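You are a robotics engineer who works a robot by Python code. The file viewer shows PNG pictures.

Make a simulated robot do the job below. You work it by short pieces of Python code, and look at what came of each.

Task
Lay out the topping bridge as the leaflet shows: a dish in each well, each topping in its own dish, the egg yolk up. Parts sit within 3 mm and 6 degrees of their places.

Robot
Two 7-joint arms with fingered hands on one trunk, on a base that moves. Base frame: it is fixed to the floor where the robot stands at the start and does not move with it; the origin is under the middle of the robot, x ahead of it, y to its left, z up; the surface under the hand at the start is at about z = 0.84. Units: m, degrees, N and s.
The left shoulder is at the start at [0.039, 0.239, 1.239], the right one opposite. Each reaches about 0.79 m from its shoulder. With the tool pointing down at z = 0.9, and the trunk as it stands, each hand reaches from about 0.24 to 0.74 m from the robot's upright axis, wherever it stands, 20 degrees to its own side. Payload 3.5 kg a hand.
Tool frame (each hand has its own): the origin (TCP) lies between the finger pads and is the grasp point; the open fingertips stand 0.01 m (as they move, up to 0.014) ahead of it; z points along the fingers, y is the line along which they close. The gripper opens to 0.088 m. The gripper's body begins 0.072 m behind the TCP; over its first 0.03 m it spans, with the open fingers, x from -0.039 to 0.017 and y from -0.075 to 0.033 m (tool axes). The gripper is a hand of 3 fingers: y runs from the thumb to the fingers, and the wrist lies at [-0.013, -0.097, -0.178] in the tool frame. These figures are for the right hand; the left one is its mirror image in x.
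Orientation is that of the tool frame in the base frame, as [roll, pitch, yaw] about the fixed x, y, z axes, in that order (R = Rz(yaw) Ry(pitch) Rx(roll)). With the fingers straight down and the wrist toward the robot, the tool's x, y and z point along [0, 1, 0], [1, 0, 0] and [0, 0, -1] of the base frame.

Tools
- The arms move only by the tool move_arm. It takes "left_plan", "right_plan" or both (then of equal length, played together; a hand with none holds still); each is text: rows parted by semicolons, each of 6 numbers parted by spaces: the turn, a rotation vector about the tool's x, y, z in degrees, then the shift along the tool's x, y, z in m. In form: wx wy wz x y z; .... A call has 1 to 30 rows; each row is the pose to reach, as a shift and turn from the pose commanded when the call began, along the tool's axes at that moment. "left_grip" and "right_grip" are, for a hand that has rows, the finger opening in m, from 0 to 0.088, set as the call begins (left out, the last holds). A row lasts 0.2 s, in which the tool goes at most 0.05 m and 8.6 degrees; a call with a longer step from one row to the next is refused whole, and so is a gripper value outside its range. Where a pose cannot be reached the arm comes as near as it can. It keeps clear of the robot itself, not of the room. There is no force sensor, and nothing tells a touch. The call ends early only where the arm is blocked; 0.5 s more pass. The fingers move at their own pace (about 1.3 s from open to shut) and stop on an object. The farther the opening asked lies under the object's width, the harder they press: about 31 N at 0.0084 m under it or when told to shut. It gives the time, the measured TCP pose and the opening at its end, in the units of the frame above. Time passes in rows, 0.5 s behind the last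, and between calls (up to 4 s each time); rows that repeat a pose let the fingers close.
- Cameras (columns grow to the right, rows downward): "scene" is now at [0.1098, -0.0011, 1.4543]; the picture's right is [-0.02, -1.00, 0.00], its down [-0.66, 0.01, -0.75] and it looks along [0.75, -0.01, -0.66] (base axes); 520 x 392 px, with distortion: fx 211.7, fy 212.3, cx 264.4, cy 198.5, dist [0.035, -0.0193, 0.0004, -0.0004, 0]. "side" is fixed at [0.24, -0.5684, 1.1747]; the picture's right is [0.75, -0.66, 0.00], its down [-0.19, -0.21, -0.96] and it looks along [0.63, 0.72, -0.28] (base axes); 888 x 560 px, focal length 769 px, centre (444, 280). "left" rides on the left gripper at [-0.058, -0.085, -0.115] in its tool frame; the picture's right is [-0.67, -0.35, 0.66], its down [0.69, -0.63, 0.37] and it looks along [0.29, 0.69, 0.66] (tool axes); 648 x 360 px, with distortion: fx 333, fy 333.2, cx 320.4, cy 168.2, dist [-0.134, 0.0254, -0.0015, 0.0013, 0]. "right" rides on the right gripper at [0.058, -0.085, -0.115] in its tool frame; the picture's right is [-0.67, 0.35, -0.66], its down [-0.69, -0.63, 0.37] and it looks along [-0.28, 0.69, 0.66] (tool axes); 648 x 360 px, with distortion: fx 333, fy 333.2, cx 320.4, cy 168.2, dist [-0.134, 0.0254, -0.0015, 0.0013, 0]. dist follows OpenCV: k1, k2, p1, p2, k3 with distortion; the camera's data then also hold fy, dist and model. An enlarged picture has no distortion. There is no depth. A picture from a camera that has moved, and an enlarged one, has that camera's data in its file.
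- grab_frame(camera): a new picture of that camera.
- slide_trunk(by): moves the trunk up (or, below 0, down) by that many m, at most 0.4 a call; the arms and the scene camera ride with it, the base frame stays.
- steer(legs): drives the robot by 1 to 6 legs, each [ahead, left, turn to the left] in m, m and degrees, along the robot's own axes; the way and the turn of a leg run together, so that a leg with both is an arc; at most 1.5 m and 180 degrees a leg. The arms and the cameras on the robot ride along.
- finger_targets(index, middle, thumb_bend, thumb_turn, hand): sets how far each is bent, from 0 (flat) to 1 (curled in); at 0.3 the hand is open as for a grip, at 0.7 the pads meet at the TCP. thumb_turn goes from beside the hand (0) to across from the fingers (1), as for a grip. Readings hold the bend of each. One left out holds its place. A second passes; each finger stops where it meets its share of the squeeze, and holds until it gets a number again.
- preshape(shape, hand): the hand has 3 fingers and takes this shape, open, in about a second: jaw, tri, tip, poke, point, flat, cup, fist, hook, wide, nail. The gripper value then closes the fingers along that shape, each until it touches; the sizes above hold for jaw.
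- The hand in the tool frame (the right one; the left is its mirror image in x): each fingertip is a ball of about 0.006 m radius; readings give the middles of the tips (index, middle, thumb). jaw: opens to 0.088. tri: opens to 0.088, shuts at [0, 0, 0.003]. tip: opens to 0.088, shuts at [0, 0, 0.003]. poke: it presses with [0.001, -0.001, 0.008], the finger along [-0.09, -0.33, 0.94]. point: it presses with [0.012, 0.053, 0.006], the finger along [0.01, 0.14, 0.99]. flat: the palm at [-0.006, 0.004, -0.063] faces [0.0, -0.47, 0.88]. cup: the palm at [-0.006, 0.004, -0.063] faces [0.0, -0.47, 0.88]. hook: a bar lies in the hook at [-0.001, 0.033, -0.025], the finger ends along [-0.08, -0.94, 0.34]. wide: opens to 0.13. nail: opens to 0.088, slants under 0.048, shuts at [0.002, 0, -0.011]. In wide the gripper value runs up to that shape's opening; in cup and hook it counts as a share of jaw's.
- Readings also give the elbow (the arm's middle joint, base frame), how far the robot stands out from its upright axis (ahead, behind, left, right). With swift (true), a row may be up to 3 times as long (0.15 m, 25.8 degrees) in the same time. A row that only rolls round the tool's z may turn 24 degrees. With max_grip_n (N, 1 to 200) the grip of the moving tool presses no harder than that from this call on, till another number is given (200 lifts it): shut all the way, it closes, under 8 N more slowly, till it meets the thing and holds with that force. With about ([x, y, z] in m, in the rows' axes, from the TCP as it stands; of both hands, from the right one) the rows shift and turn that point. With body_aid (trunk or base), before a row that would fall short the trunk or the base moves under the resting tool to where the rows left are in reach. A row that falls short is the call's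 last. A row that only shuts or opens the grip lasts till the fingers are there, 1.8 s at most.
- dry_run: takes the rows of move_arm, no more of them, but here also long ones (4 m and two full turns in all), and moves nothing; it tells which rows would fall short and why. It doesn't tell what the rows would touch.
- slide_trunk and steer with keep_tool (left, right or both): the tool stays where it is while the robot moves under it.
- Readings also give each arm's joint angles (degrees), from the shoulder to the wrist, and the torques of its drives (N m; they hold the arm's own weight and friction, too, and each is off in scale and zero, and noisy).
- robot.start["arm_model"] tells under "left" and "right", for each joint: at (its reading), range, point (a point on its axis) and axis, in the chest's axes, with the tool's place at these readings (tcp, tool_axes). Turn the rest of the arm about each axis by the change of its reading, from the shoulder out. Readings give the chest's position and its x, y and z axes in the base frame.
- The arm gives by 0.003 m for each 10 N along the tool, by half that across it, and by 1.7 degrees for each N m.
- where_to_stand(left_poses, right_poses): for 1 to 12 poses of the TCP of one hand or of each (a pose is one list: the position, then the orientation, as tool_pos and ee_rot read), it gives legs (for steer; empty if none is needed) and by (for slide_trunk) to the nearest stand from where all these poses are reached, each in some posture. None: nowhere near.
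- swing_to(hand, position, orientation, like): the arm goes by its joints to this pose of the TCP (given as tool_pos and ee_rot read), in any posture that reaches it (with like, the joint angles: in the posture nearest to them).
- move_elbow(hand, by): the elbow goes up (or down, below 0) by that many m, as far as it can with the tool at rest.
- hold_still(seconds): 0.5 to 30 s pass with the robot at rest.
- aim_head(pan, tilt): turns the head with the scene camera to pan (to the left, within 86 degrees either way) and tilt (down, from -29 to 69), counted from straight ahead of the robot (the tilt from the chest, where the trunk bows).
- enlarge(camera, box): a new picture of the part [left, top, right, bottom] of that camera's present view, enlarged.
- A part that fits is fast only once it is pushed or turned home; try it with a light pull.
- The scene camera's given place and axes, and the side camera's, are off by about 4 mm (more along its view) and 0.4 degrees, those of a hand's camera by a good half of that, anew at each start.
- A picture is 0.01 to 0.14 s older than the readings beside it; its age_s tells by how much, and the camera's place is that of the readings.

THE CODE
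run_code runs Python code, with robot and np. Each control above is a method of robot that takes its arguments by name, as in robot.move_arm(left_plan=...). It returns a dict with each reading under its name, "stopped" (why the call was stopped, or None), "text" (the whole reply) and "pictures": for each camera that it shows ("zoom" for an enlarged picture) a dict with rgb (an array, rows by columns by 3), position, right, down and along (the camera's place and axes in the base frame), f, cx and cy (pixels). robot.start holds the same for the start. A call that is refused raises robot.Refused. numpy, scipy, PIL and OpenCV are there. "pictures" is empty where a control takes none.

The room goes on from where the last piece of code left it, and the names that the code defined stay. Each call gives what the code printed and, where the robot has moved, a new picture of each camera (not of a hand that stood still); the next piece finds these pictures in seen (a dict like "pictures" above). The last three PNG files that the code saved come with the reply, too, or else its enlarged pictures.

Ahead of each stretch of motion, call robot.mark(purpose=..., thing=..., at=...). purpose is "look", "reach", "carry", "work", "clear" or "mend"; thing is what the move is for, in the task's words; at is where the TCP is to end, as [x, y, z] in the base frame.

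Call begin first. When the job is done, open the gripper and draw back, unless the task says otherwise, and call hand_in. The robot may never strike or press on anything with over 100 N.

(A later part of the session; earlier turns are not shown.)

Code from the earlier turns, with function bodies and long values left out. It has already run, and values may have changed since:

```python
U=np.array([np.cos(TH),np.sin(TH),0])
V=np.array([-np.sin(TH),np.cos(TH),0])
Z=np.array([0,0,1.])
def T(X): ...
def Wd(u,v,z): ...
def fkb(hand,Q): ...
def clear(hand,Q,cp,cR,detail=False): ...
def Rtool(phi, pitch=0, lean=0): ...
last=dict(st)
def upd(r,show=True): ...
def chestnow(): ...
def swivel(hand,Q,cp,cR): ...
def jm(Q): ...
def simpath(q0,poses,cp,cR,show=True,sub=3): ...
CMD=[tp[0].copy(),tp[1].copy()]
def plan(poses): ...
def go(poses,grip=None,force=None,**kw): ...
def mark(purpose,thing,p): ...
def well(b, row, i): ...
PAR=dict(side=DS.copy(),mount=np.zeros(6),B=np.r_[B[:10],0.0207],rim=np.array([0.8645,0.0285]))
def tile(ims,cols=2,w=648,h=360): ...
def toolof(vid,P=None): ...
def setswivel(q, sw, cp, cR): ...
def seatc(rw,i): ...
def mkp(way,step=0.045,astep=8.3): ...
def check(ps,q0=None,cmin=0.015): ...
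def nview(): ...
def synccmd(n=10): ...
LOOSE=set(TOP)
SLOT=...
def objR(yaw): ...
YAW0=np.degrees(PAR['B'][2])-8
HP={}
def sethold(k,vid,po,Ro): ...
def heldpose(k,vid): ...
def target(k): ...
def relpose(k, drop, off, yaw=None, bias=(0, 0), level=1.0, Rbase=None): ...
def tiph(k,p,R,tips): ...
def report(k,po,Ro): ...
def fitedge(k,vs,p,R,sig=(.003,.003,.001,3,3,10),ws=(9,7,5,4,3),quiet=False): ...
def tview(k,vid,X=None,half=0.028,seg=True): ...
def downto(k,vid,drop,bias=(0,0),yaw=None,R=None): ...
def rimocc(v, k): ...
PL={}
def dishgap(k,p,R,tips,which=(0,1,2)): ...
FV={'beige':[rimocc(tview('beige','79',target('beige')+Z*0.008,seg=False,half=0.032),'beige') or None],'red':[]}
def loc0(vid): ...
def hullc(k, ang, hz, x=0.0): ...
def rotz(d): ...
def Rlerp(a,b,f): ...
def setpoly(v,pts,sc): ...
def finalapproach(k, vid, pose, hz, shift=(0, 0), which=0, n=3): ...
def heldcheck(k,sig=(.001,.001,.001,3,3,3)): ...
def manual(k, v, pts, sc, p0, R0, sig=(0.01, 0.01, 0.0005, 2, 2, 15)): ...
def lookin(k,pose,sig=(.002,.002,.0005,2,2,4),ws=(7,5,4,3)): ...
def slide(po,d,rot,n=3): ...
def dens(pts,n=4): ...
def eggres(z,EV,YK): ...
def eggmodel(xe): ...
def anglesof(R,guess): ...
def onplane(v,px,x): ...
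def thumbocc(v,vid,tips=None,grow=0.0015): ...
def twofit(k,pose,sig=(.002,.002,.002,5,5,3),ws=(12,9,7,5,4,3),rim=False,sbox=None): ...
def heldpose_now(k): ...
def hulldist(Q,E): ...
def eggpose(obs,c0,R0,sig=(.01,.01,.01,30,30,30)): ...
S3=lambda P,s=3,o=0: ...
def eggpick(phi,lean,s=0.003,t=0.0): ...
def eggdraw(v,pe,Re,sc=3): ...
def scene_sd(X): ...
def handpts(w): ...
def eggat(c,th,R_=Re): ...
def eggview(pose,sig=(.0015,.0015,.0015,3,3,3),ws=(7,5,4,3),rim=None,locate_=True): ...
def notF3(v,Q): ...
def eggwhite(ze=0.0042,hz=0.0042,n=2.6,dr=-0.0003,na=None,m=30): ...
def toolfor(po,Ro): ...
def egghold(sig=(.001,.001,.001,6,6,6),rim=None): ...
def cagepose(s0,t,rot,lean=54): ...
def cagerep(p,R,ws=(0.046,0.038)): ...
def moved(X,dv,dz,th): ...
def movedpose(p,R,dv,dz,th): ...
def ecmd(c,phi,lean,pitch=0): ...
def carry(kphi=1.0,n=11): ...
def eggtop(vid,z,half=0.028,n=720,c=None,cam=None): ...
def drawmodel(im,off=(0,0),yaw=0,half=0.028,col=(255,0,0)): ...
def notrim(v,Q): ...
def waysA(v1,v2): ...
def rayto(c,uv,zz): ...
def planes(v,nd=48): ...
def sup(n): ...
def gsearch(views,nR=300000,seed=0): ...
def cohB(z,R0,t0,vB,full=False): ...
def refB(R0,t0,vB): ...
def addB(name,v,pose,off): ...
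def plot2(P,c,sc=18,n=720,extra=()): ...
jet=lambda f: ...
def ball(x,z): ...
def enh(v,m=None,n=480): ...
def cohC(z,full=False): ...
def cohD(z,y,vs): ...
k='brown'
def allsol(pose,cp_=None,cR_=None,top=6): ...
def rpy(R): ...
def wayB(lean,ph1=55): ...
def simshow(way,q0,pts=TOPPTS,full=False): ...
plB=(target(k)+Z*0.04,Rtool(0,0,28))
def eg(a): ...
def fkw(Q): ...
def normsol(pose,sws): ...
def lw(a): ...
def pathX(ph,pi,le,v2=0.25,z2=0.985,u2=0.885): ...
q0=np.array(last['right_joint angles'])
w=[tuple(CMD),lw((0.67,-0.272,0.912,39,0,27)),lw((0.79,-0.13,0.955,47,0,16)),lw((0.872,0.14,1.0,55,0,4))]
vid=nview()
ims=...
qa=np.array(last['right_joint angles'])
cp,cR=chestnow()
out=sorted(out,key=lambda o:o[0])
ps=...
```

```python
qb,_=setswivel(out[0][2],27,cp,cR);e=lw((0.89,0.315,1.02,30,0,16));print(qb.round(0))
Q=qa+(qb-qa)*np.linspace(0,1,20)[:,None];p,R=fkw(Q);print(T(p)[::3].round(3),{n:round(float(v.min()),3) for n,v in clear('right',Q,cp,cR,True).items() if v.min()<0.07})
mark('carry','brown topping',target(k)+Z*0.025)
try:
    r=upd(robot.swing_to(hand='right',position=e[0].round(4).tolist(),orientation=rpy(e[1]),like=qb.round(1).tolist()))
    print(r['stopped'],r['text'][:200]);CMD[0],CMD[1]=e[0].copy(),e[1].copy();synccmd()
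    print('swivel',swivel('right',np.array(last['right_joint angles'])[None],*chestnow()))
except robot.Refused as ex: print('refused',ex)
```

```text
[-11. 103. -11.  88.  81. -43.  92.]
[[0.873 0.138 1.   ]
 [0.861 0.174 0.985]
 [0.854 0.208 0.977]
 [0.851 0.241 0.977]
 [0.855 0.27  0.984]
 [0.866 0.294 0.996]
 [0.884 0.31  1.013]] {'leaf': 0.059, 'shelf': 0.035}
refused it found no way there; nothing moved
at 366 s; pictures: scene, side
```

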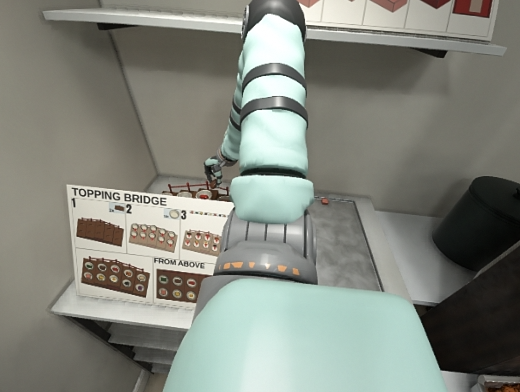

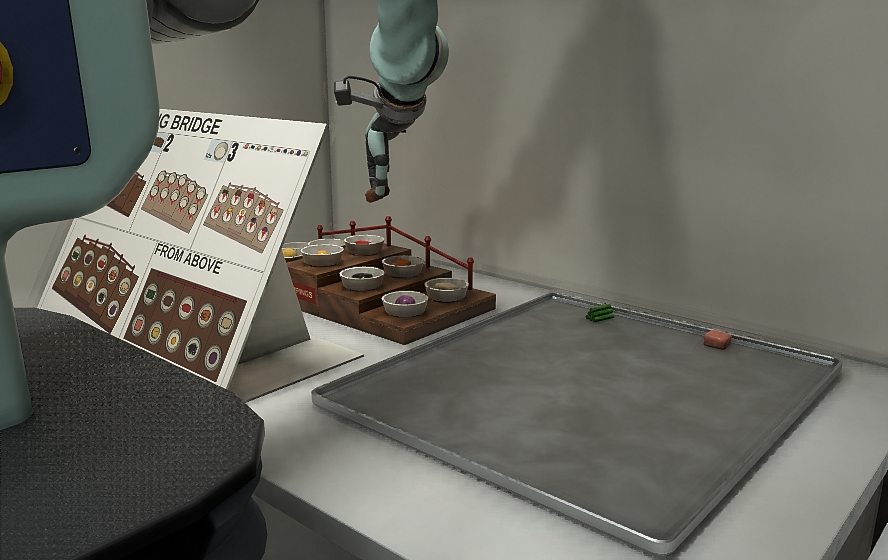

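```python
def jac(q):
    pp,RR,P,A=fkb('right',q[None]);return np.concatenate([np.cross(A,pp[:,None,:]-P),A],2)[0].T,cp+cR@pp[0],cR@RR[0]
def design(q,qg,ptraj,n=60,wp=400,step=2.0,stop=lambda q:False):
    # joint path without self-motion that heads for qg while the TCP keeps near ptraj(f)
    Q=[q.copy()]
    for i in range(n):
        J,p,R=jac(q);nv=np.linalg.svd(J)[2][-1];B=np.linalg.svd(nv[None])[2][1:].T
        d=(qg-q)*WG;d=d/np.linalg.norm(d)*step;Jp=cR@J[:3]*np.pi/180;ep=ptraj((i+1)/n)-p;ep*=min(1,0.008/np.linalg.norm(ep))
        A_=np.r_[B,wp*Jp@B];z=np.linalg.lstsq(A_,np.r_[d,wp*ep],rcond=None)[0];q=q+B@z;Q.append(q.copy())
        if stop(q):break
    return np.array(Q)
p0w=fkw(qa[None])[0][0]
for WG,qg,pe_ in ((np.array([1,1,1,1,1,3,1.]),qb,Wd(0.885,0.30,1.01)),(np.array([1,1,1,1,1,6,1.]),qb,Wd(0.885,0.28,1.0)),(np.array([2,2,1,1,1,3,.5]),qb,Wd(0.885,0.31,1.02))):
    Q=design(qa,qg,lambda f:p0w+(pe_-p0w)*min(1,f*1.3),n=50);p,R=fkw(Q);s=swivel('right',Q,cp,cR);D=clear('right',Q,cp,cR,True)
    for i in range(0,len(Q),7): print(T(p[i]).round(3),np.round(anglesof(R[i],(50,0,0)),0),Q[i].round(0),'sw %.0f leaf %.0f shelf %.0f'%(s[i],D['leaf'][i]*1e3,D['shelf'][i]*1e3))
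    print()
```

```text
[0.873 0.138 1.   ] [55.  0.  4.] [ -3. 133. -66. 110.  94.  18.  39.] sw 78 leaf 71 shelf 35
[0.875 0.167 1.002] [57. -1.  1.] [ -3. 132. -59. 107.  93.   7.  43.] sw 73 leaf 72 shelf 33
[0.877 0.196 1.004] [58. -2. -1.] [ -3. 128. -52. 104.  93.  -3.  47.] sw 66 leaf 72 shelf 32
[0.879 0.225 1.006] [57. -3. -2.] [ -4. 125. -44. 100.  93. -13.  51.] sw 59 leaf 72 shelf 33
[0.881 0.255 1.008] [55. -2. -1.] [ -4. 119. -36.  96.  91. -23.  57.] sw 51 leaf 73 shelf 38
[0.883 0.284 1.01 ] [50. -0.  2.] [ -2. 112. -30.  92.  89. -31.  64.] sw 41 leaf 77 shelf 44
[0.885 0.3   1.01 ] [44.  0.  6.] [  1. 108. -28.  90.  86. -38.  73.] sw 34 leaf 81 shelf 51
[0.885 0.3   1.01 ] [39. -0.  7.] [  2. 107. -27.  90.  84. -41.  81.] sw 32 leaf 82 shelf 53

[0.873 0.138 1.   ] [55.  0.  4.] [ -3. 133. -66. 110.  94.  18.  39.] sw 78 leaf 71 shelf 35
[0.874 0.163 1.   ] [58. -2.  0.] [ -4. 132. -59. 108.  94.   7.  42.] sw 73 leaf 71 shelf 34
[0.877 0.189 1.001] [60. -3. -3.] [ -3. 129. -52. 104.  94.  -4.  44.] sw 67 leaf 70 shelf 32
[0.879 0.214 1.001] [60. -4. -5.] [ -4. 125. -44. 101.  94. -14.  47.] sw 60 leaf 69 shelf 34
[0.881 0.24  1.001] [59. -4. -6.] [ -4. 120. -37.  97.  93. -24.  51.] sw 52 leaf 70 shelf 39
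[0.883 0.266 1.001] [55. -3. -4.] [ -2. 113. -31.  93.  91. -34.  57.] sw 42 leaf 72 shelf 43
[0.885 0.28  1.   ] [49. -3. -1.] [  0. 108. -28.  91.  88. -41.  65.] sw 35 leaf 74 shelf 50
[0.885 0.281 1.   ] [43. -2.  1.] [  0. 108. -28.  91.  86. -43.  75.] sw 35 leaf 76 shelf 50

[0.873 0.138 1.   ] [55.  0.  4.] [ -3. 133. -66. 110.  94.  18.  39.] sw 78 leaf 71 shelf 35
[0.875 0.169 1.003] [59. -1.  1.] [ -3. 132. -59. 107.  93.   8.  41.] sw 73 leaf 71 shelf 33
[0.877 0.2   1.007] [62. -2. -3.] [ -3. 129. -51. 104.  93.  -3.  44.] sw 66 leaf 71 shelf 32
[0.879 0.231 1.011] [63. -2. -5.] [ -4. 125. -43. 100.  92. -13.  46.] sw 59 leaf 70 shelf 32
[0.881 0.262 1.015] [62. -0. -5.] [ -3. 119. -35.  96.  91. -22.  49.] sw 49 leaf 71 shelf 37
[0.883 0.293 1.019] [59.  2. -3.] [ -1. 112. -29.  92.  88. -31.  54.] sw 39 leaf 73 shelf 44
[0.885 0.31  1.02 ] [55.  3.  0.] [  2. 107. -27.  89.  86. -36.  60.] sw 32 leaf 76 shelf 52
[0.885 0.31  1.02 ] [51.  2.  1.] [  3. 107. -26.  89.  85. -39.  65.] sw 31 leaf 76 shelf 53
at 366 s; pictures: none, as the robot has not moved
```

```python
WG=np.array([1,1,1,1,1,6,1.]);pe_=Wd(0.885,0.28,1.0)
Q=design(qa,qb,lambda f:p0w+(pe_-p0w)*min(1,f*1.3),n=50);p,R=fkw(Q)
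dp=CMD[0]-p[0];dR=CMD[1]@R[0].T
ps=[(p[i]+dp,dR@R[i]) for i in (3,8,14,20,26,32,38,43)]
for ds in (-5,-2,0,2,5):
    q1,_=setswivel(qa,78+ds,cp,cR) if ds else (qa,0)
    qq=simpath(q1,[(p[i],R[i]) for i in (3,8,14,20,26,32,38,43)],cp,cR,show=False,sub=4);print(ds,qq[-1].round(0),qq[:,5].round(0),qq[:,4].round(0))
print(robot.dry_run(right_plan=plan(ps))['text'][:200])
```

```text
-5 [-44. 123.  -0.  88.  96. -23.  65.] [  9.   2.  -1.  -7. -13. -20. -24. -23.] [ 95.  99. 102. 101.  99.  97.  96.  96.]
-2 [-12. 106. -13.  90.  87. -44.  66.] [ 11.   4.  -2.  -9. -17. -26. -38. -44.] [95. 96. 99. 97. 96. 94. 90. 87.]
0 [ -5. 108. -22.  90.  88. -42.  67.] [ 13.   6.  -3. -11. -20. -29. -37. -42.] [94. 94. 96. 95. 94. 92. 90. 88.]
2 [ -3. 108. -25.  91.  88. -42.  67.] [ 15.   7.  -3. -12. -20. -29. -37. -42.] [94. 93. 95. 95. 94. 92. 90. 88.]
5 [-53. 145. -19.  87.  61.   8. 108.] [17. 10.  2.  7. 10. 11. 10.  8.] [94. 93. 87. 79. 76. 72. 67. 61.]
every row is in reach
right fingertips at the last pose, as now bent (base frame): [[0.845, 0.416, 0.997], [0.841, 0.399, 1.044], [0.827, 0.388, 0.998]]
at 366 s; pictures: scene, side
```

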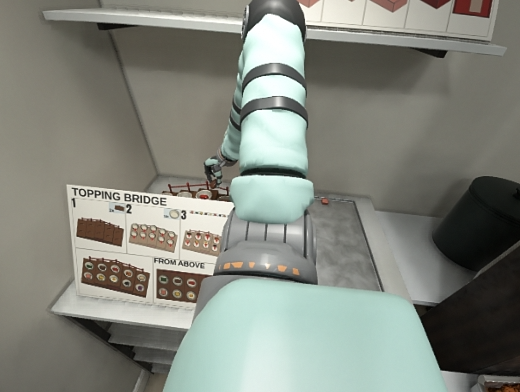

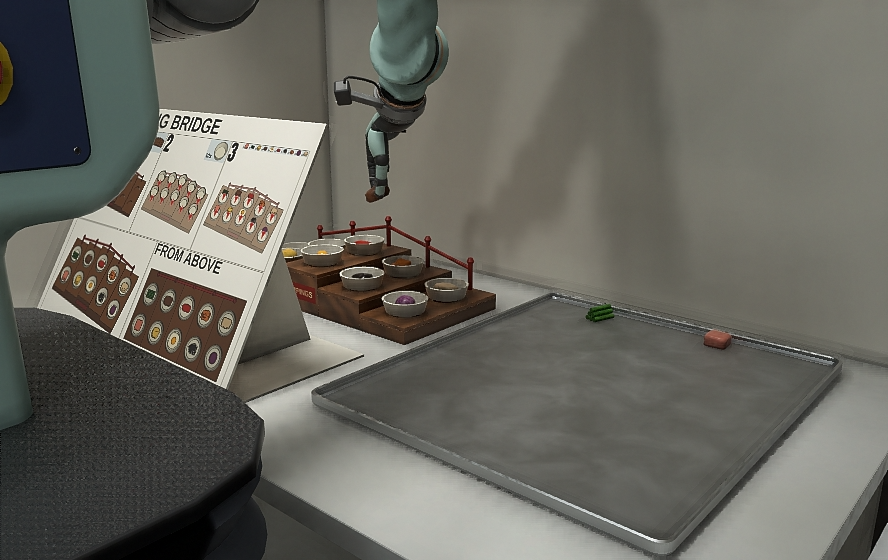

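```python
r=go(ps)
```

```text
t 368.1 stop None | TCP(uvz) [0.8841 0.2835 1.0004] phi 47.9 zax [-0.014 -0.049 -0.999] w 0.0198 | q [1.0, 108.9, -29.0, 91.2, 87.8, -41.4, 67.3] elb [ 0.764 -0.033  1.32 ] chest z 1.2366
EXTRA {"right joints allow a turn about the tool's z of": [90.0, -10.0]}
   err mm [-0.6  1.   0.5] deg [-0.07  0.04  0.06] swivel 35 leaf 0.072 tips [[-0.0001, 0.0143, 0.0033], [-0.0079, -0.0028, -0.0433], [-0.001, -0.0171, 0.0029]]
at 368 s; pictures: scene, right, side
```

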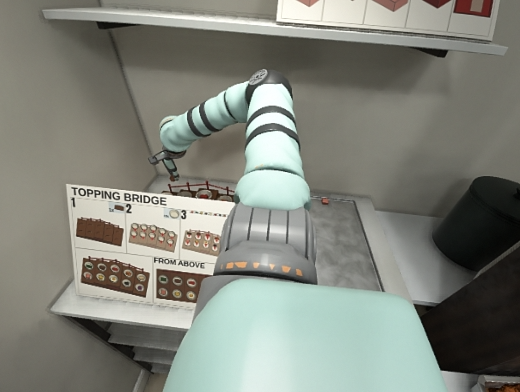

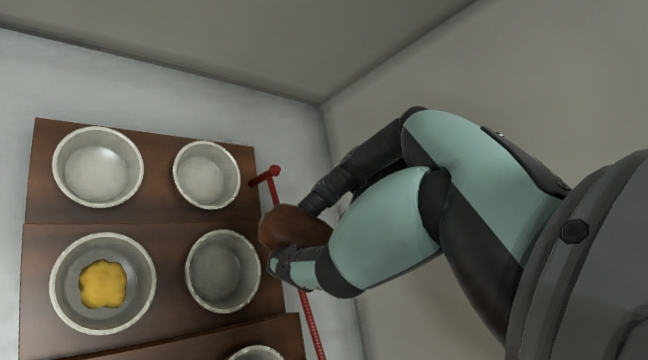

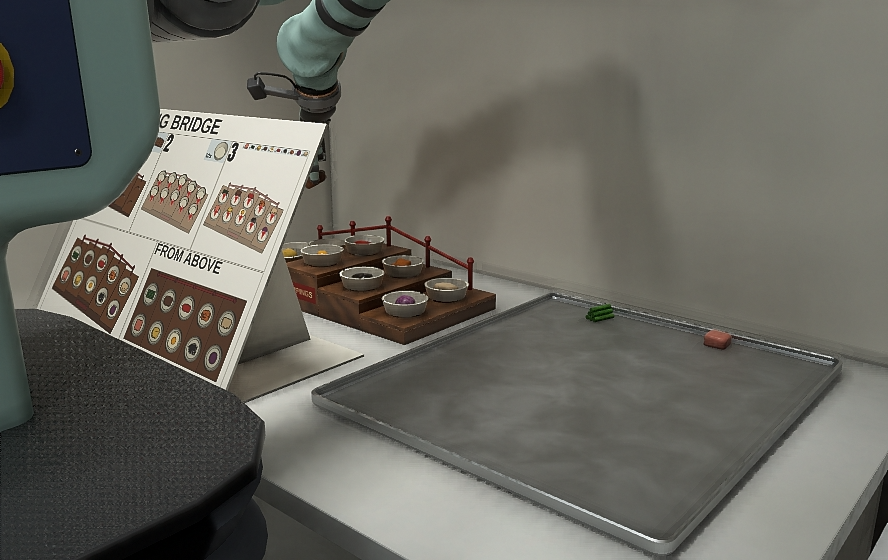

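```python
vid,pose2=heldcheck(k);sethold(k,vid,*pose2)
v=tview('yellow',vid,target('yellow')+Z*0.008,seg=False,half=0.032);rimocc(v,'yellow');po,Ro,im=fitedge('yellow',[v],target('yellow'),objR(YAW0),sig=(.002,.002,.0002,.5,.5,5));report('yellow',po,Ro);FV['yellow'].append(v);vid168=vid
cp,cR=chestnow();q0=np.array(last['right_joint angles'])
offb=U*(-0.0008)+V*0.0015+Z*(-0.001)
pl=relpose(k,0.024,offb);print(T(pl[0]),anglesof(pl[1],(0,0,28)))
for wv in ([lw((0.893,0.28,0.965,18,0,19))],[lw((0.893,0.28,0.97,25,0,10))],[lw((0.893,0.28,0.97,30,0,20))]):
    ps,qq=simshow([tuple(CMD)]+wv+[(pl[0]+Z*0.016,pl[1]),pl],q0);print(len(ps),robot.dry_run(right_plan=plan(ps+[(pl[0]-Z*0.015,pl[1])]))['text'][:100].split('\n')[0])
```

```text
view 168 [-0.4 -0.4 -0.6  0.1 -0.5 -0.7] n 617 med 0.2 inl 0.99 | true-cmd uvz [-1.3  2.2 -0.9] [0.08 0.04 0.15] {'sB0': [0.6, 0.0], 'sB1': [-0.8, 0.9], 'sB2': [0.6, -0.5], 'sF0': [-0.6, 0.3], 'sF1': [0.5, 1.1]}
  edge fit brown d(uvz) mm [-0.4  0.3  0.1] rot [-0.6  0.   0.4] | n 125 med 0.15 mean -0.06 sd [0.5 0.3 0.7] [2.  2.6 1.8]
tips in object frame [[14.8, -0.7, 10.1], [-16.6, -1.8, 9.6]]
in hand: base centre [-4.2 -0.6 12.3] a-axis angle -0.6 up [ 0.487  0.013 -0.873]
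  edge fit yellow d(uvz) mm [-0.6 -0.3 -0. ] rot [-0.  -0.   3.5] | n 163 med 0.14 mean 0.07 sd [0.1 0.1 0.2] [0.5 0.5 1.3]
>> yellow off target (uvz mm) [-0.5 -0.3 -0. ] yaw 3.5 up [-0.001  0.     1.   ]
[0.89499228 0.27042274 0.91836549] (np.float64(0.5365797696733171), np.float64(0.7341287468385488), np.float64(29.173259550440893))
   [0.886 0.282 0.997] [  1. 108. -29.  91.  86. -41.  72.] sw 35 jm 39 shelf 53 err 0.1 elb [ 0.77 -0.04  1.31]
   [0.891 0.281 0.976] [ -3. 107. -30.  93.  68. -37. 108.] sw 38 jm 40 shelf 56 err 0.1 elb [ 0.77 -0.04  1.31]
   [0.895 0.273 0.949] [ -9. 102. -27.  97.  48. -46. 151.] sw 37 jm 21 leaf 63 err 0.1 elb [ 0.77 -0.05  1.28]
   [0.895 0.27  0.918] [ -8.  94. -26.  96.  42. -52. 159.] sw 30 jm 13 leaf 61 err 0.1 elb [ 0.78 -0.06  1.24]
9 every row is in reach
   [0.887 0.282 0.995] [  1. 107. -29.  90.  85. -43.  73.] sw 34 jm 40 shelf 55 err 0.1 elb [ 0.77 -0.04  1.31]
   [0.893 0.28  0.969] [ -1. 104. -29.  92.  70. -45. 108.] sw 34 jm 43 shelf 65 err 0.1 elb [ 0.77 -0.04  1.29]
   [0.895 0.271 0.947] [ -9. 101. -26.  97.  49. -48. 150.] sw 36 jm 22 leaf 61 err 0.1 elb [ 0.77 -0.05  1.28]
   [0.895 0.27  0.918] [ -8.  94. -26.  96.  42. -52. 159.] sw 30 jm 13 leaf 61 err 0.1 elb [ 0.78 -0.06  1.24]
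9 every row is in reach
   [0.886 0.282 0.995] [  0. 108. -29.  90.  86. -39.  70.] sw 35 jm 39 shelf 53 err 0.1 elb [ 0.77 -0.04  1.31]
   [0.893 0.28  0.97 ] [ -8. 108. -31.  91.  64. -21. 106.] sw 44 jm 39 shelf 54 err 0.1 elb [ 0.77 -0.04  1.31]
   [0.895 0.272 0.948] [-12. 102. -25.  97.  45. -43. 152.] sw 38 jm 20 leaf 65 err 0.1 elb [ 0.77 -0.05  1.28]
   [0.895 0.27  0.918] [ -9.  93. -25.  96.  42. -52. 158.] sw 30 jm 14 leaf 61 err 0.1 elb [ 0.78 -0.06  1.24]
9 every row is in reach
at 368 s; pictures: scene, side, z1.png
```

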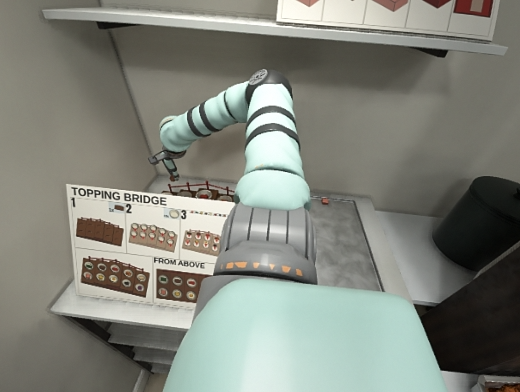

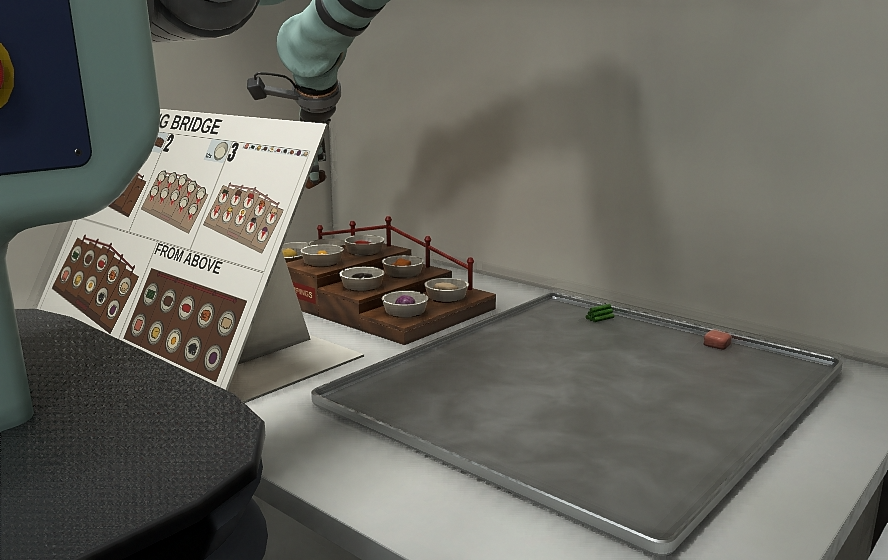

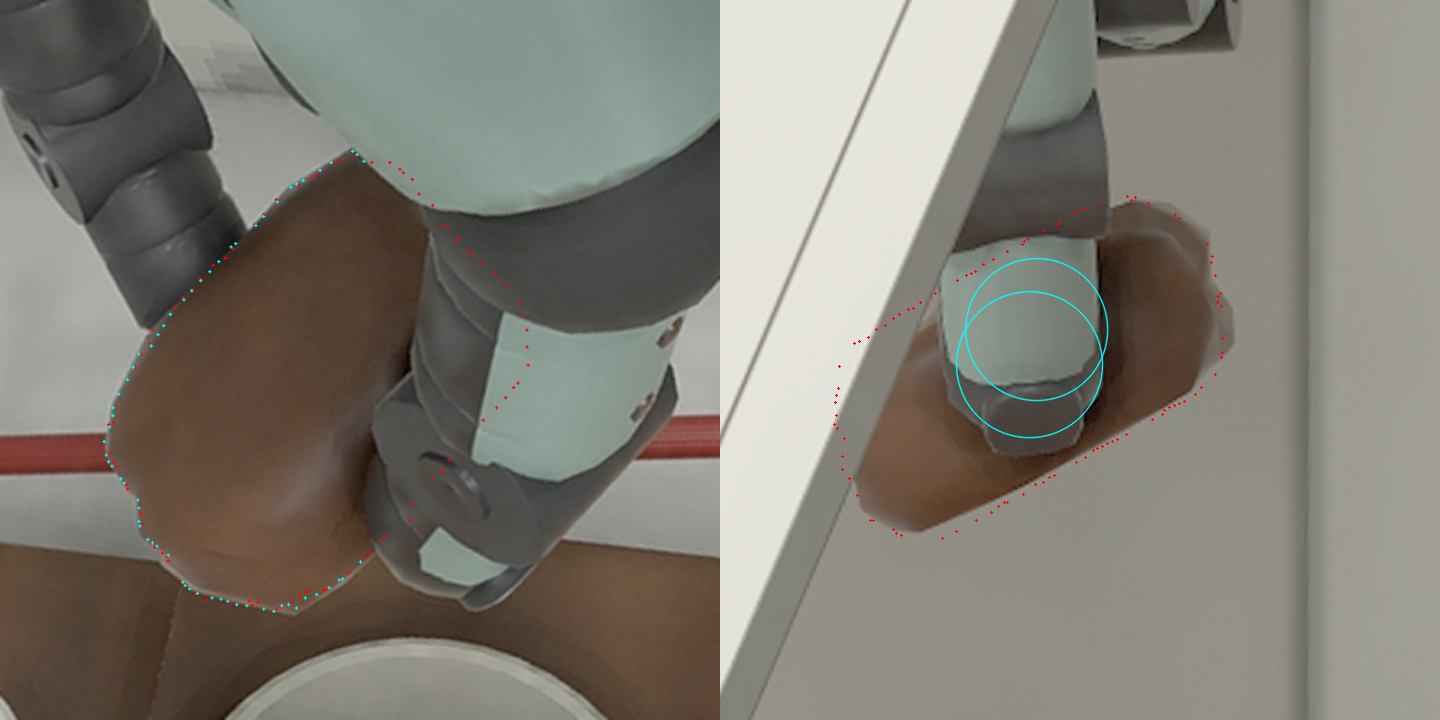

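```python
HP[k]=(np.array([-0.0044,-0.0005,0.0123]),Rtool(0,0,28).T@objR(-0.6+0.0))
print(HP[k][1][:,2],np.degrees(np.arctan2(HP[k][1][0,0],HP[k][1][1,0])))
pl=relpose(k,0.023,offb);print(anglesof(pl[1],(0,0,28)))
ps=mkp([tuple(CMD),lw((0.893,0.28,0.97,25,0,10)),(pl[0]+Z*0.016,pl[1]),pl])
if check(ps):
    go(ps);vid,pose2=heldcheck(k);report(k,*pose2);p,R=toolof(vid);print((R.T@(pose2[0]-p)*1e3).round(1))
    tips=np.array(last['right_fingertips'])[[0,2]]
    for dr in (0.008,0.009,0.010,0.011,0.012,0.013):
        p_,R_=relpose(k,dr,np.zeros(3));print(dr,tiph(k,p_,R_,tips),dishgap(k,p_,R_,tips,which=(0,2)),dishgap(k,p_,R_,tips+[[0,.0028,0],[0,-.0028,0]],which=(0,2)))
```

```text
[ 0.46947156  0.         -0.88294759] -0.5297728238441213
(np.float64(0.8945765510540175), np.float64(1.4665930442021046e-08), np.float64(28.000000095591048))
9 rows; pred q [ -8.  94. -26.  95.  45. -52. 156.] sw 30 jm 16 {'leaf': 0.059, 'shelf': 0.055} every row is in reach
t 370.4 stop None | TCP(uvz) [0.8932 0.271  0.9172] phi 0.7 zax [-0.008  0.466 -0.885] w 0.0198 | q [-7.5, 94.8, -27.2, 95.8, 44.5, -51.6, 157.4] elb [ 0.776 -0.05   1.247] chest z 1.2367
EXTRA {"right joints allow a turn about the tool's z of": [50.0, -70.0]}
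   err mm [-1.8  0.2 -0.3] deg [ 0.06 -0.2   0.26] swivel 31 leaf 0.060 tips [[-0.0001, 0.0143, 0.0033], [-0.0079, -0.0028, -0.0433], [-0.001, -0.0171, 0.0029]]
view 169 [-0.2 -0.2  1.9 -0.1  0.8 -1.4] n 381 med 0.22 inl 0.97 | true-cmd uvz [-1.9  2.5 -2. ] [ 0.06 -0.13  0.2 ] {'sB0': [0.7, 0.3], 'sB1': [-0.9, 1.0], 'sB2': [0.6, -0.4], 'sF0': [-0.6, 0.4], 'sF1': [0.5, 1.3]}
  edge fit brown d(uvz) mm [-0.1  0.2  0.1] rot [-0.5 -0.   0.1] | n 108 med 0.16 mean -0.01 sd [0.5 0.3 0.7] [2.2 2.7 1.7]
tips in object frame [[14.9, -0.5, 9.8], [-16.5, -1.7, 9.8]]
>> brown off target (uvz mm) [-1.2  0.9 22.1] yaw -0.0 up [0.002 0.01  1.   ]
[-4.2 -0.5 12.2]
0.008 [1.1 1. ] [2.6 1.5] [-0.2 -1.3]
0.009 [2.1 2. ] [2.8 1.8] [ 0.  -0.9]
0.01 [3.1 3. ] [3. 2.] [ 0.3 -0.6]
0.011 [4.1 4. ] [3.2 2.3] [ 0.7 -0.1]
0.012 [5.1 5. ] [3.6 2.6] [1.1 0.2]
0.013 [6.1 6. ] [4.  3.1] [1.5 0.7]
at 370 s; pictures: scene, right, side, z1.png
```

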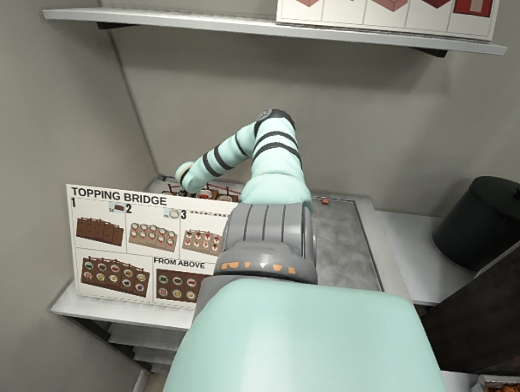

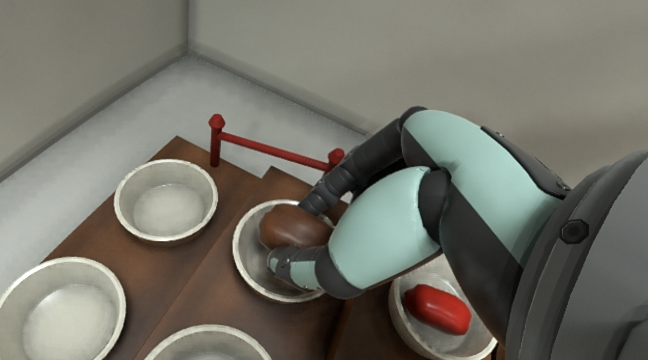

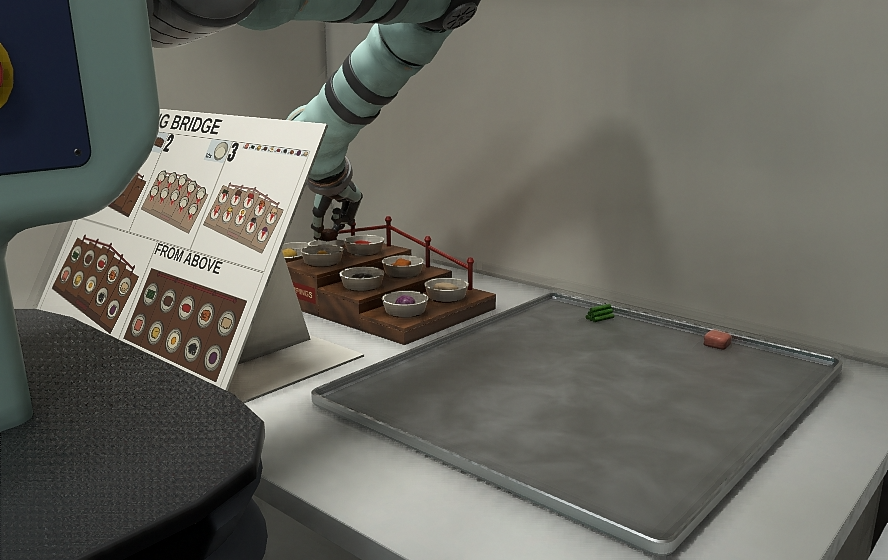

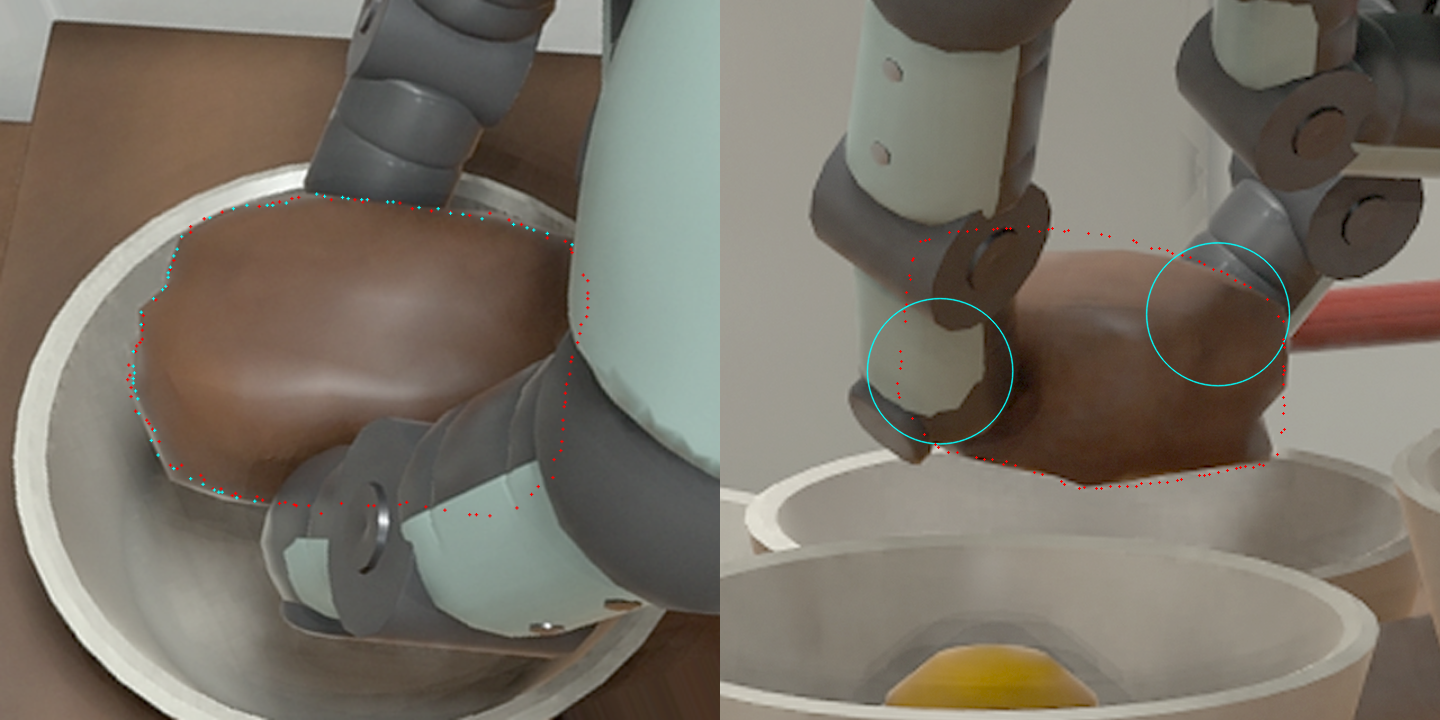

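```python
downto(k,vid,0.0098,bias=(0,0.0003))
vid,pose2=heldcheck(k);report(k,*pose2);p,R=toolof(vid);tips=np.array(last['right_fingertips'])[[0,2]]
print(tiph(k,p,R,tips),dishgap(k,p,R,tips,which=(0,2)),dishgap(k,p,R,tips+[[0,.0028,0],[0,-.0028,0]],which=(0,2)))
```

```text
3 rows; pred q [ -6.  92. -28.  93.  42. -51. 156.] sw 29 jm 16 {'table': 0.059} every row is in reach
t 371.3 stop None | TCP(uvz) [0.8962 0.2703 0.9056] phi 0.8 zax [-0.006  0.465 -0.885] w 0.0198 | q [-7.2, 92.8, -27.5, 94.5, 42.8, -51.3, 156.9] elb [ 0.778 -0.053  1.234] chest z 1.2366
EXTRA {"right joints allow a turn about the tool's z of": [50.0, -150.0]}
   err mm [-0.2  0.3  0.3] deg [ 0.02 -0.43  0.28] swivel 30 leaf 0.065 tips [[-0.0001, 0.0143, 0.0033], [-0.0079, -0.0028, -0.0433], [-0.001, -0.0171, 0.0029]]
view 170 [-0.5 -0.2  1.5 -0.2  0.1  0.2] n 348 med 0.22 inl 0.97 | true-cmd uvz [-1.3  1.4 -0.9] [ 0.11 -0.38  0.36] {'sB0': [0.7, 0.3], 'sB1': [-0.9, 1.1], 'sB2': [0.7, -0.4], 'sF0': [-0.6, 0.4], 'sF1': [0.4, 1.4]}
  edge fit brown d(uvz) mm [-0.1  0.1  0.1] rot [-0.7 -0.1  0.1] | n 111 med 0.16 mean -0.02 sd [0.5 0.3 0.7] [2.2 2.7 1.7]
tips in object frame [[14.9, -0.4, 9.9], [-16.5, -1.7, 9.8]]
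>> brown off target (uvz mm) [ 0.8 -1.2 11. ] yaw -0.1 up [0.001 0.017 1.   ]
[3.9 3.9] [2.3 2.9] [-0.3  0.3]
at 371 s; pictures: scene, right, side, z1.png
```

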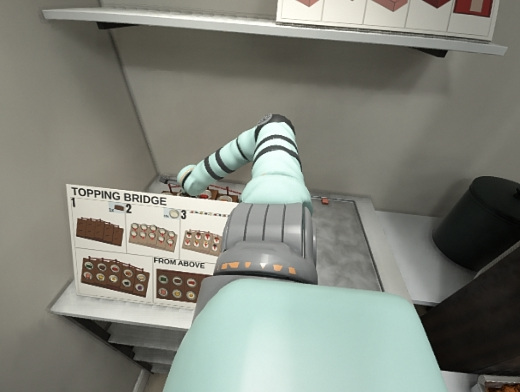

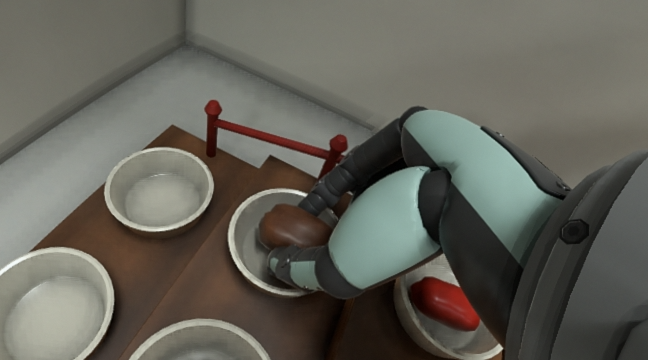

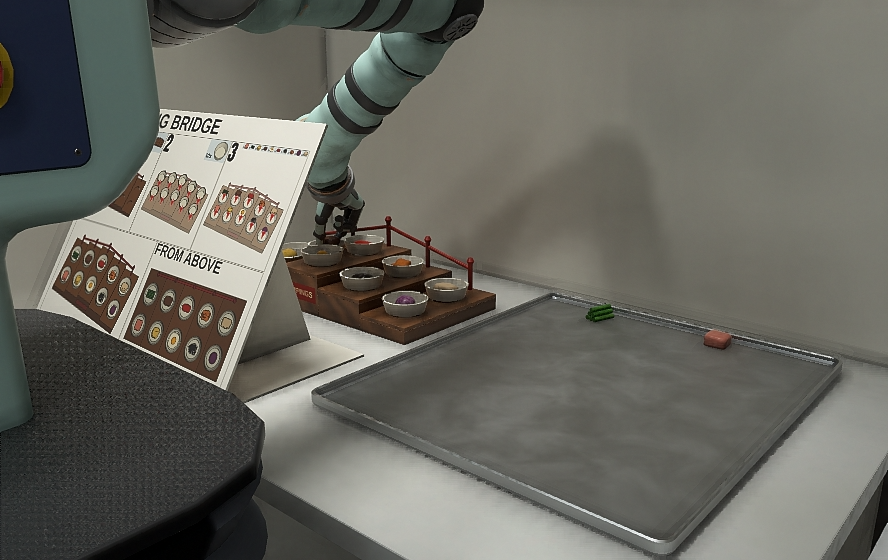

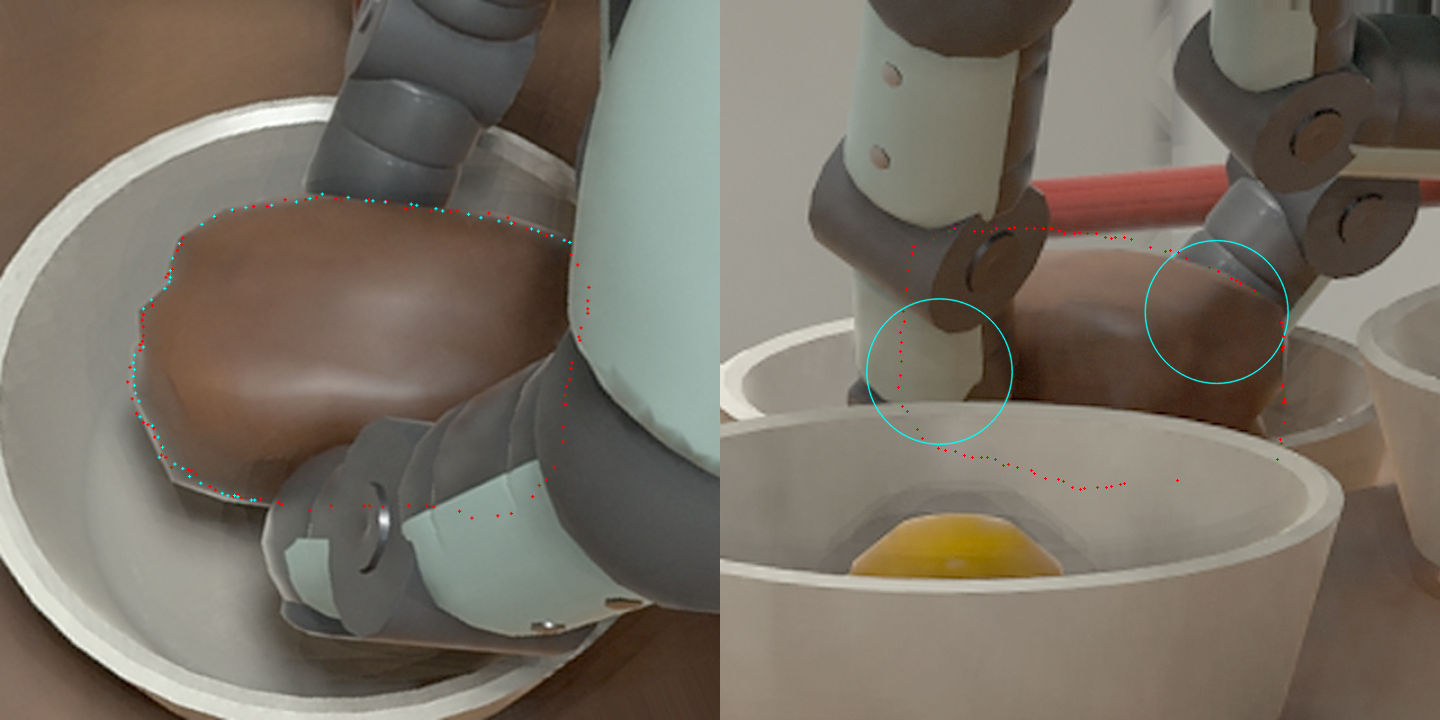

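```python
go([(CMD[0]-U*0.0005+V*0.0015-Z*0.0012,CMD[1])])
vid=nview();loc0(vid);p,R=toolof(vid);report(k,*heldpose(k,vid));g=dishgap(k,p,R,tips+[[0,.0028,0],[0,-.0028,0]],which=(0,2));print(g)
mark('clear','brown topping',CMD[0]+Z*0.03)
go([(CMD[0],CMD[1])],grip=0.025)
vid=lookin(k,(target(k),objR(YAW0)),sig=(.002,.002,.0003,1,1,6),ws=(12,8,5,4,3))
```

```text
t 372.0 stop None | TCP(uvz) [0.8946 0.2713 0.9035] phi 0.8 zax [-0.006  0.465 -0.885] w 0.0198 | q [-6.7, 92.2, -27.7, 94.1, 42.8, -51.5, 156.5] elb [ 0.776 -0.054  1.231] chest z 1.2366
EXTRA {"right joints allow a turn about the tool's z of": [50.0, -150.0]}
   err mm [-1.3 -0.1 -0.6] deg [ 0.02 -0.43  0.28] swivel 30 leaf 0.066 tips [[-0.0001, 0.0143, 0.0033], [-0.0079, -0.0028, -0.0433], [-0.001, -0.0171, 0.0029]]
view 171 [-0.7  0.4 -0.9 -0.5 -0.4 -0.6] n 357 med 0.22 inl 0.97 | true-cmd uvz [-0.7  1.2 -1.5] [ 0.12 -0.32  0.37] {'sB0': [0.8, 0.3], 'sB1': [-0.8, 1.1], 'sB2': [0.7, -0.3], 'sF0': [-0.5, 0.4], 'sF1': [0.5, 1.4]}
>> brown off target (uvz mm) [1.  0.2 9.1] yaw -0.1 up [0.002 0.003 1.   ]
[-0.8 -0. ]
t 373.1 stop None | TCP(uvz) [0.8945 0.2715 0.9036] phi 0.8 zax [-0.006  0.465 -0.885] w 0.0242 | q [-6.7, 92.2, -27.6, 94.1, 42.8, -51.5, 156.5] elb [ 0.776 -0.054  1.231] chest z 1.2366
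EXTRA {"right joints allow a turn about the tool's z of": [50.0, -150.0]}
   err mm [-1.4 -0.  -0.5] deg [ 0.02 -0.43  0.28] swivel 29 leaf 0.066 tips [[0.0004, 0.0182, 0.0032], [-0.0065, -0.0027, -0.0415], [0.0001, -0.0196, 0.0026]]
view 172 [-0.7  0.5 -0.8 -0.6 -0.5 -0.7] n 352 med 0.19 inl 0.97 | true-cmd uvz [-0.8  1.3 -1.5] [ 0.14 -0.3   0.37] {'sB0': [0.8, 0.3], 'sB1': [-0.8, 1.0], 'sB2': [0.7, -0.3], 'sF0': [-0.5, 0.5], 'sF1': [0.6, 1.4]}
  edge fit brown d(uvz) mm [ 2.4 -2.5  0. ] rot [-0.1  0.  -1. ] | n 88 med 0.18 mean -0.05 sd [0.3 0.2 0.3] [1.  1.  1.7]
>> brown off target (uvz mm) [ 2.4 -2.5  0. ] yaw -1.0 up [0.    0.001 1.   ]
tips [[17.1, 3.2, 19.3], [-20.6, 1.7, 19.7]] gap [-1.2  0.4]
at 373 s; pictures: scene, right, side, z1.png
```

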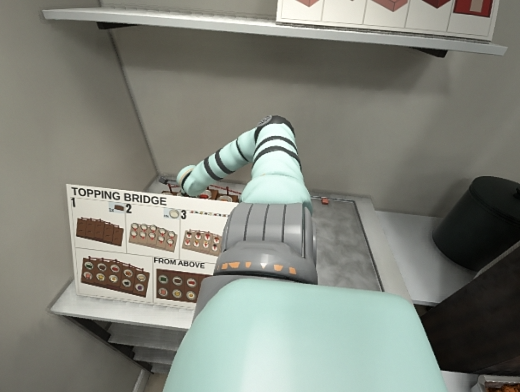

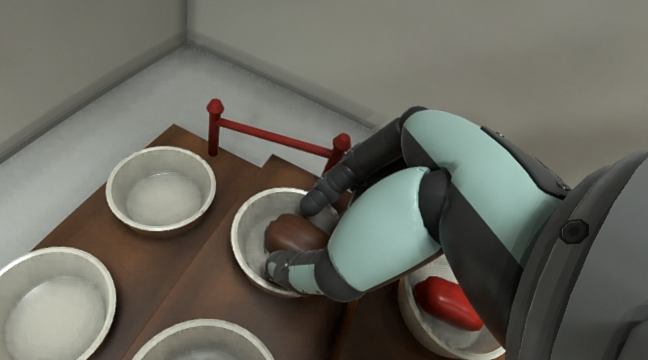

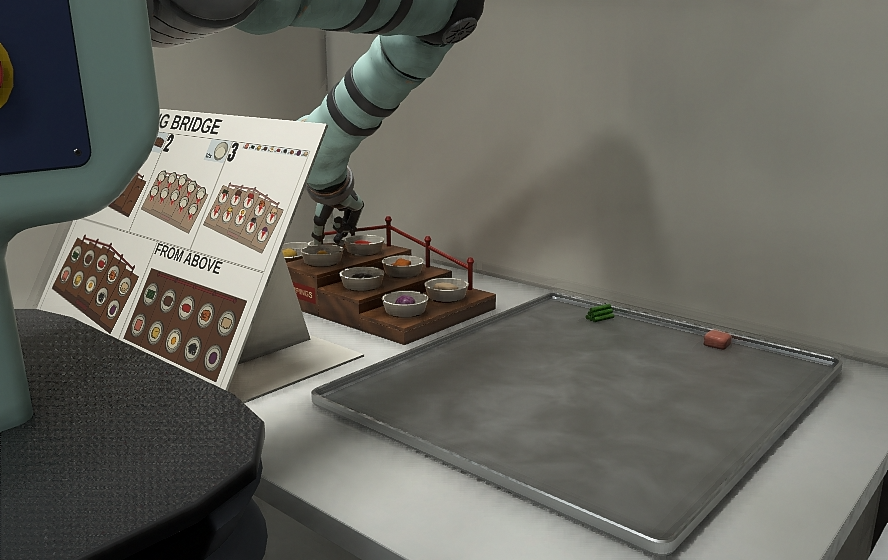

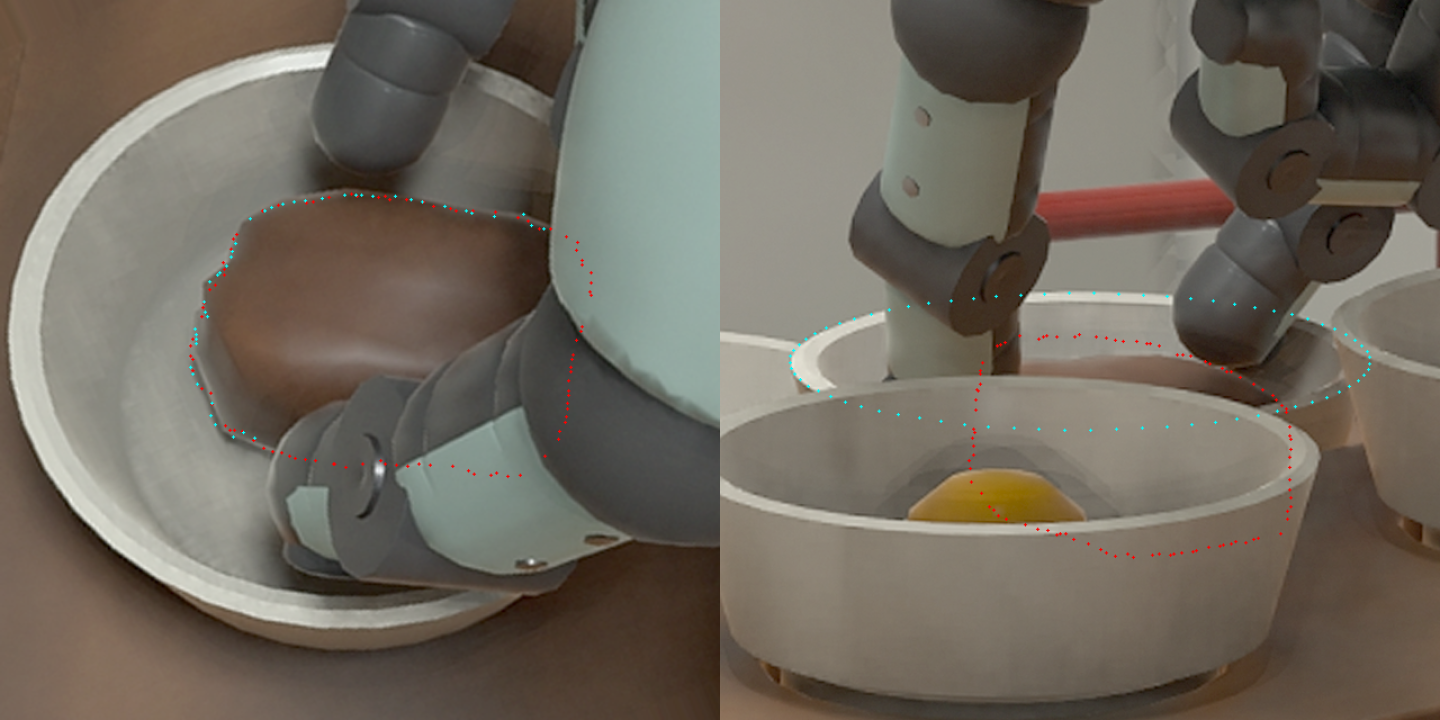

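```python
po,Ro=PL[k];cD=seatc('B',1);print(T(po-cD)*1e3)
for lean in (28,18,10):
    R_=Rtool(0,0,lean)
    for hz in (0.0145,0.016,0.0175):
        o=[]
        for y in (0.0155,0.0165,0.0175):
            c=np.r_[cD[:2],po[2]+hz]+U*0.0006-V*0.002;o.append(dishgap(k,c-R_@[0,0,.003],R_,[[0,y,.003],[0,-y,.003]],which=(0,2)).tolist())
        print(lean,hz,o,hullc(k,0,hz),hullc(k,180,hz))
    ps=mkp([tuple(CMD),(CMD[0],R_)]) if lean!=28 else [tuple(CMD)];qq=simpath(last['right_joint angles'],ps,cp,cR,show=False);print('   ',qq[-1].round(0),clear('right',qq,cp,cR,True)['leaf'].min().round(3))
```

```text
[  2.81146174  -3.01049528 -16.86236098]
28 0.0145 [[-0.6, 1.5], [-0.6, 0.9], [-1.3, -0.1]] (17.3, 13.0, -2.0) (17.5, 0.0, 0.0)
28 0.016 [[0.9, 2.2], [0.1, 1.3], [-0.9, 0.3]] (16.8, 24.0, -3.0) (17.5, 2.0, 0.0)
28 0.0175 [[1.5, 2.6], [0.5, 1.6], [-0.5, 0.7]] (15.9, 35.0, -3.0) (17.5, 8.0, 0.0)
    [ -6.  91. -28.  93.  42. -51. 156.] 0.067
18 0.0145 [[0.7, 1.9], [-0.3, 0.9], [-1.3, -0.1]] (17.3, 13.0, -2.0) (17.5, 0.0, 0.0)
18 0.016 [[1.1, 2.3], [0.1, 1.3], [-0.9, 0.3]] (16.8, 24.0, -3.0) (17.5, 2.0, 0.0)
18 0.0175 [[1.5, 2.6], [0.5, 1.7], [-0.5, 0.7]] (15.9, 35.0, -3.0) (17.5, 8.0, 0.0)
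    [  3.  90. -32.  91.  57. -62. 143.] 0.062
10 0.0145 [[0.7, 1.9], [-0.3, 0.9], [-1.3, -0.1]] (17.3, 13.0, -2.0) (17.5, 0.0, 0.0)
10 0.016 [[1.1, 2.3], [0.1, 1.3], [-0.9, 0.3]] (16.8, 24.0, -3.0) (17.5, 2.0, 0.0)
10 0.0175 [[1.5, 2.7], [0.5, 1.7], [-0.5, 0.7]] (15.9, 35.0, -3.0) (17.5, 8.0, 0.0)
    [  9.  88. -34.  87.  66. -72. 136.] 0.057
at 373 s; pictures: none, as the robot has not moved
```

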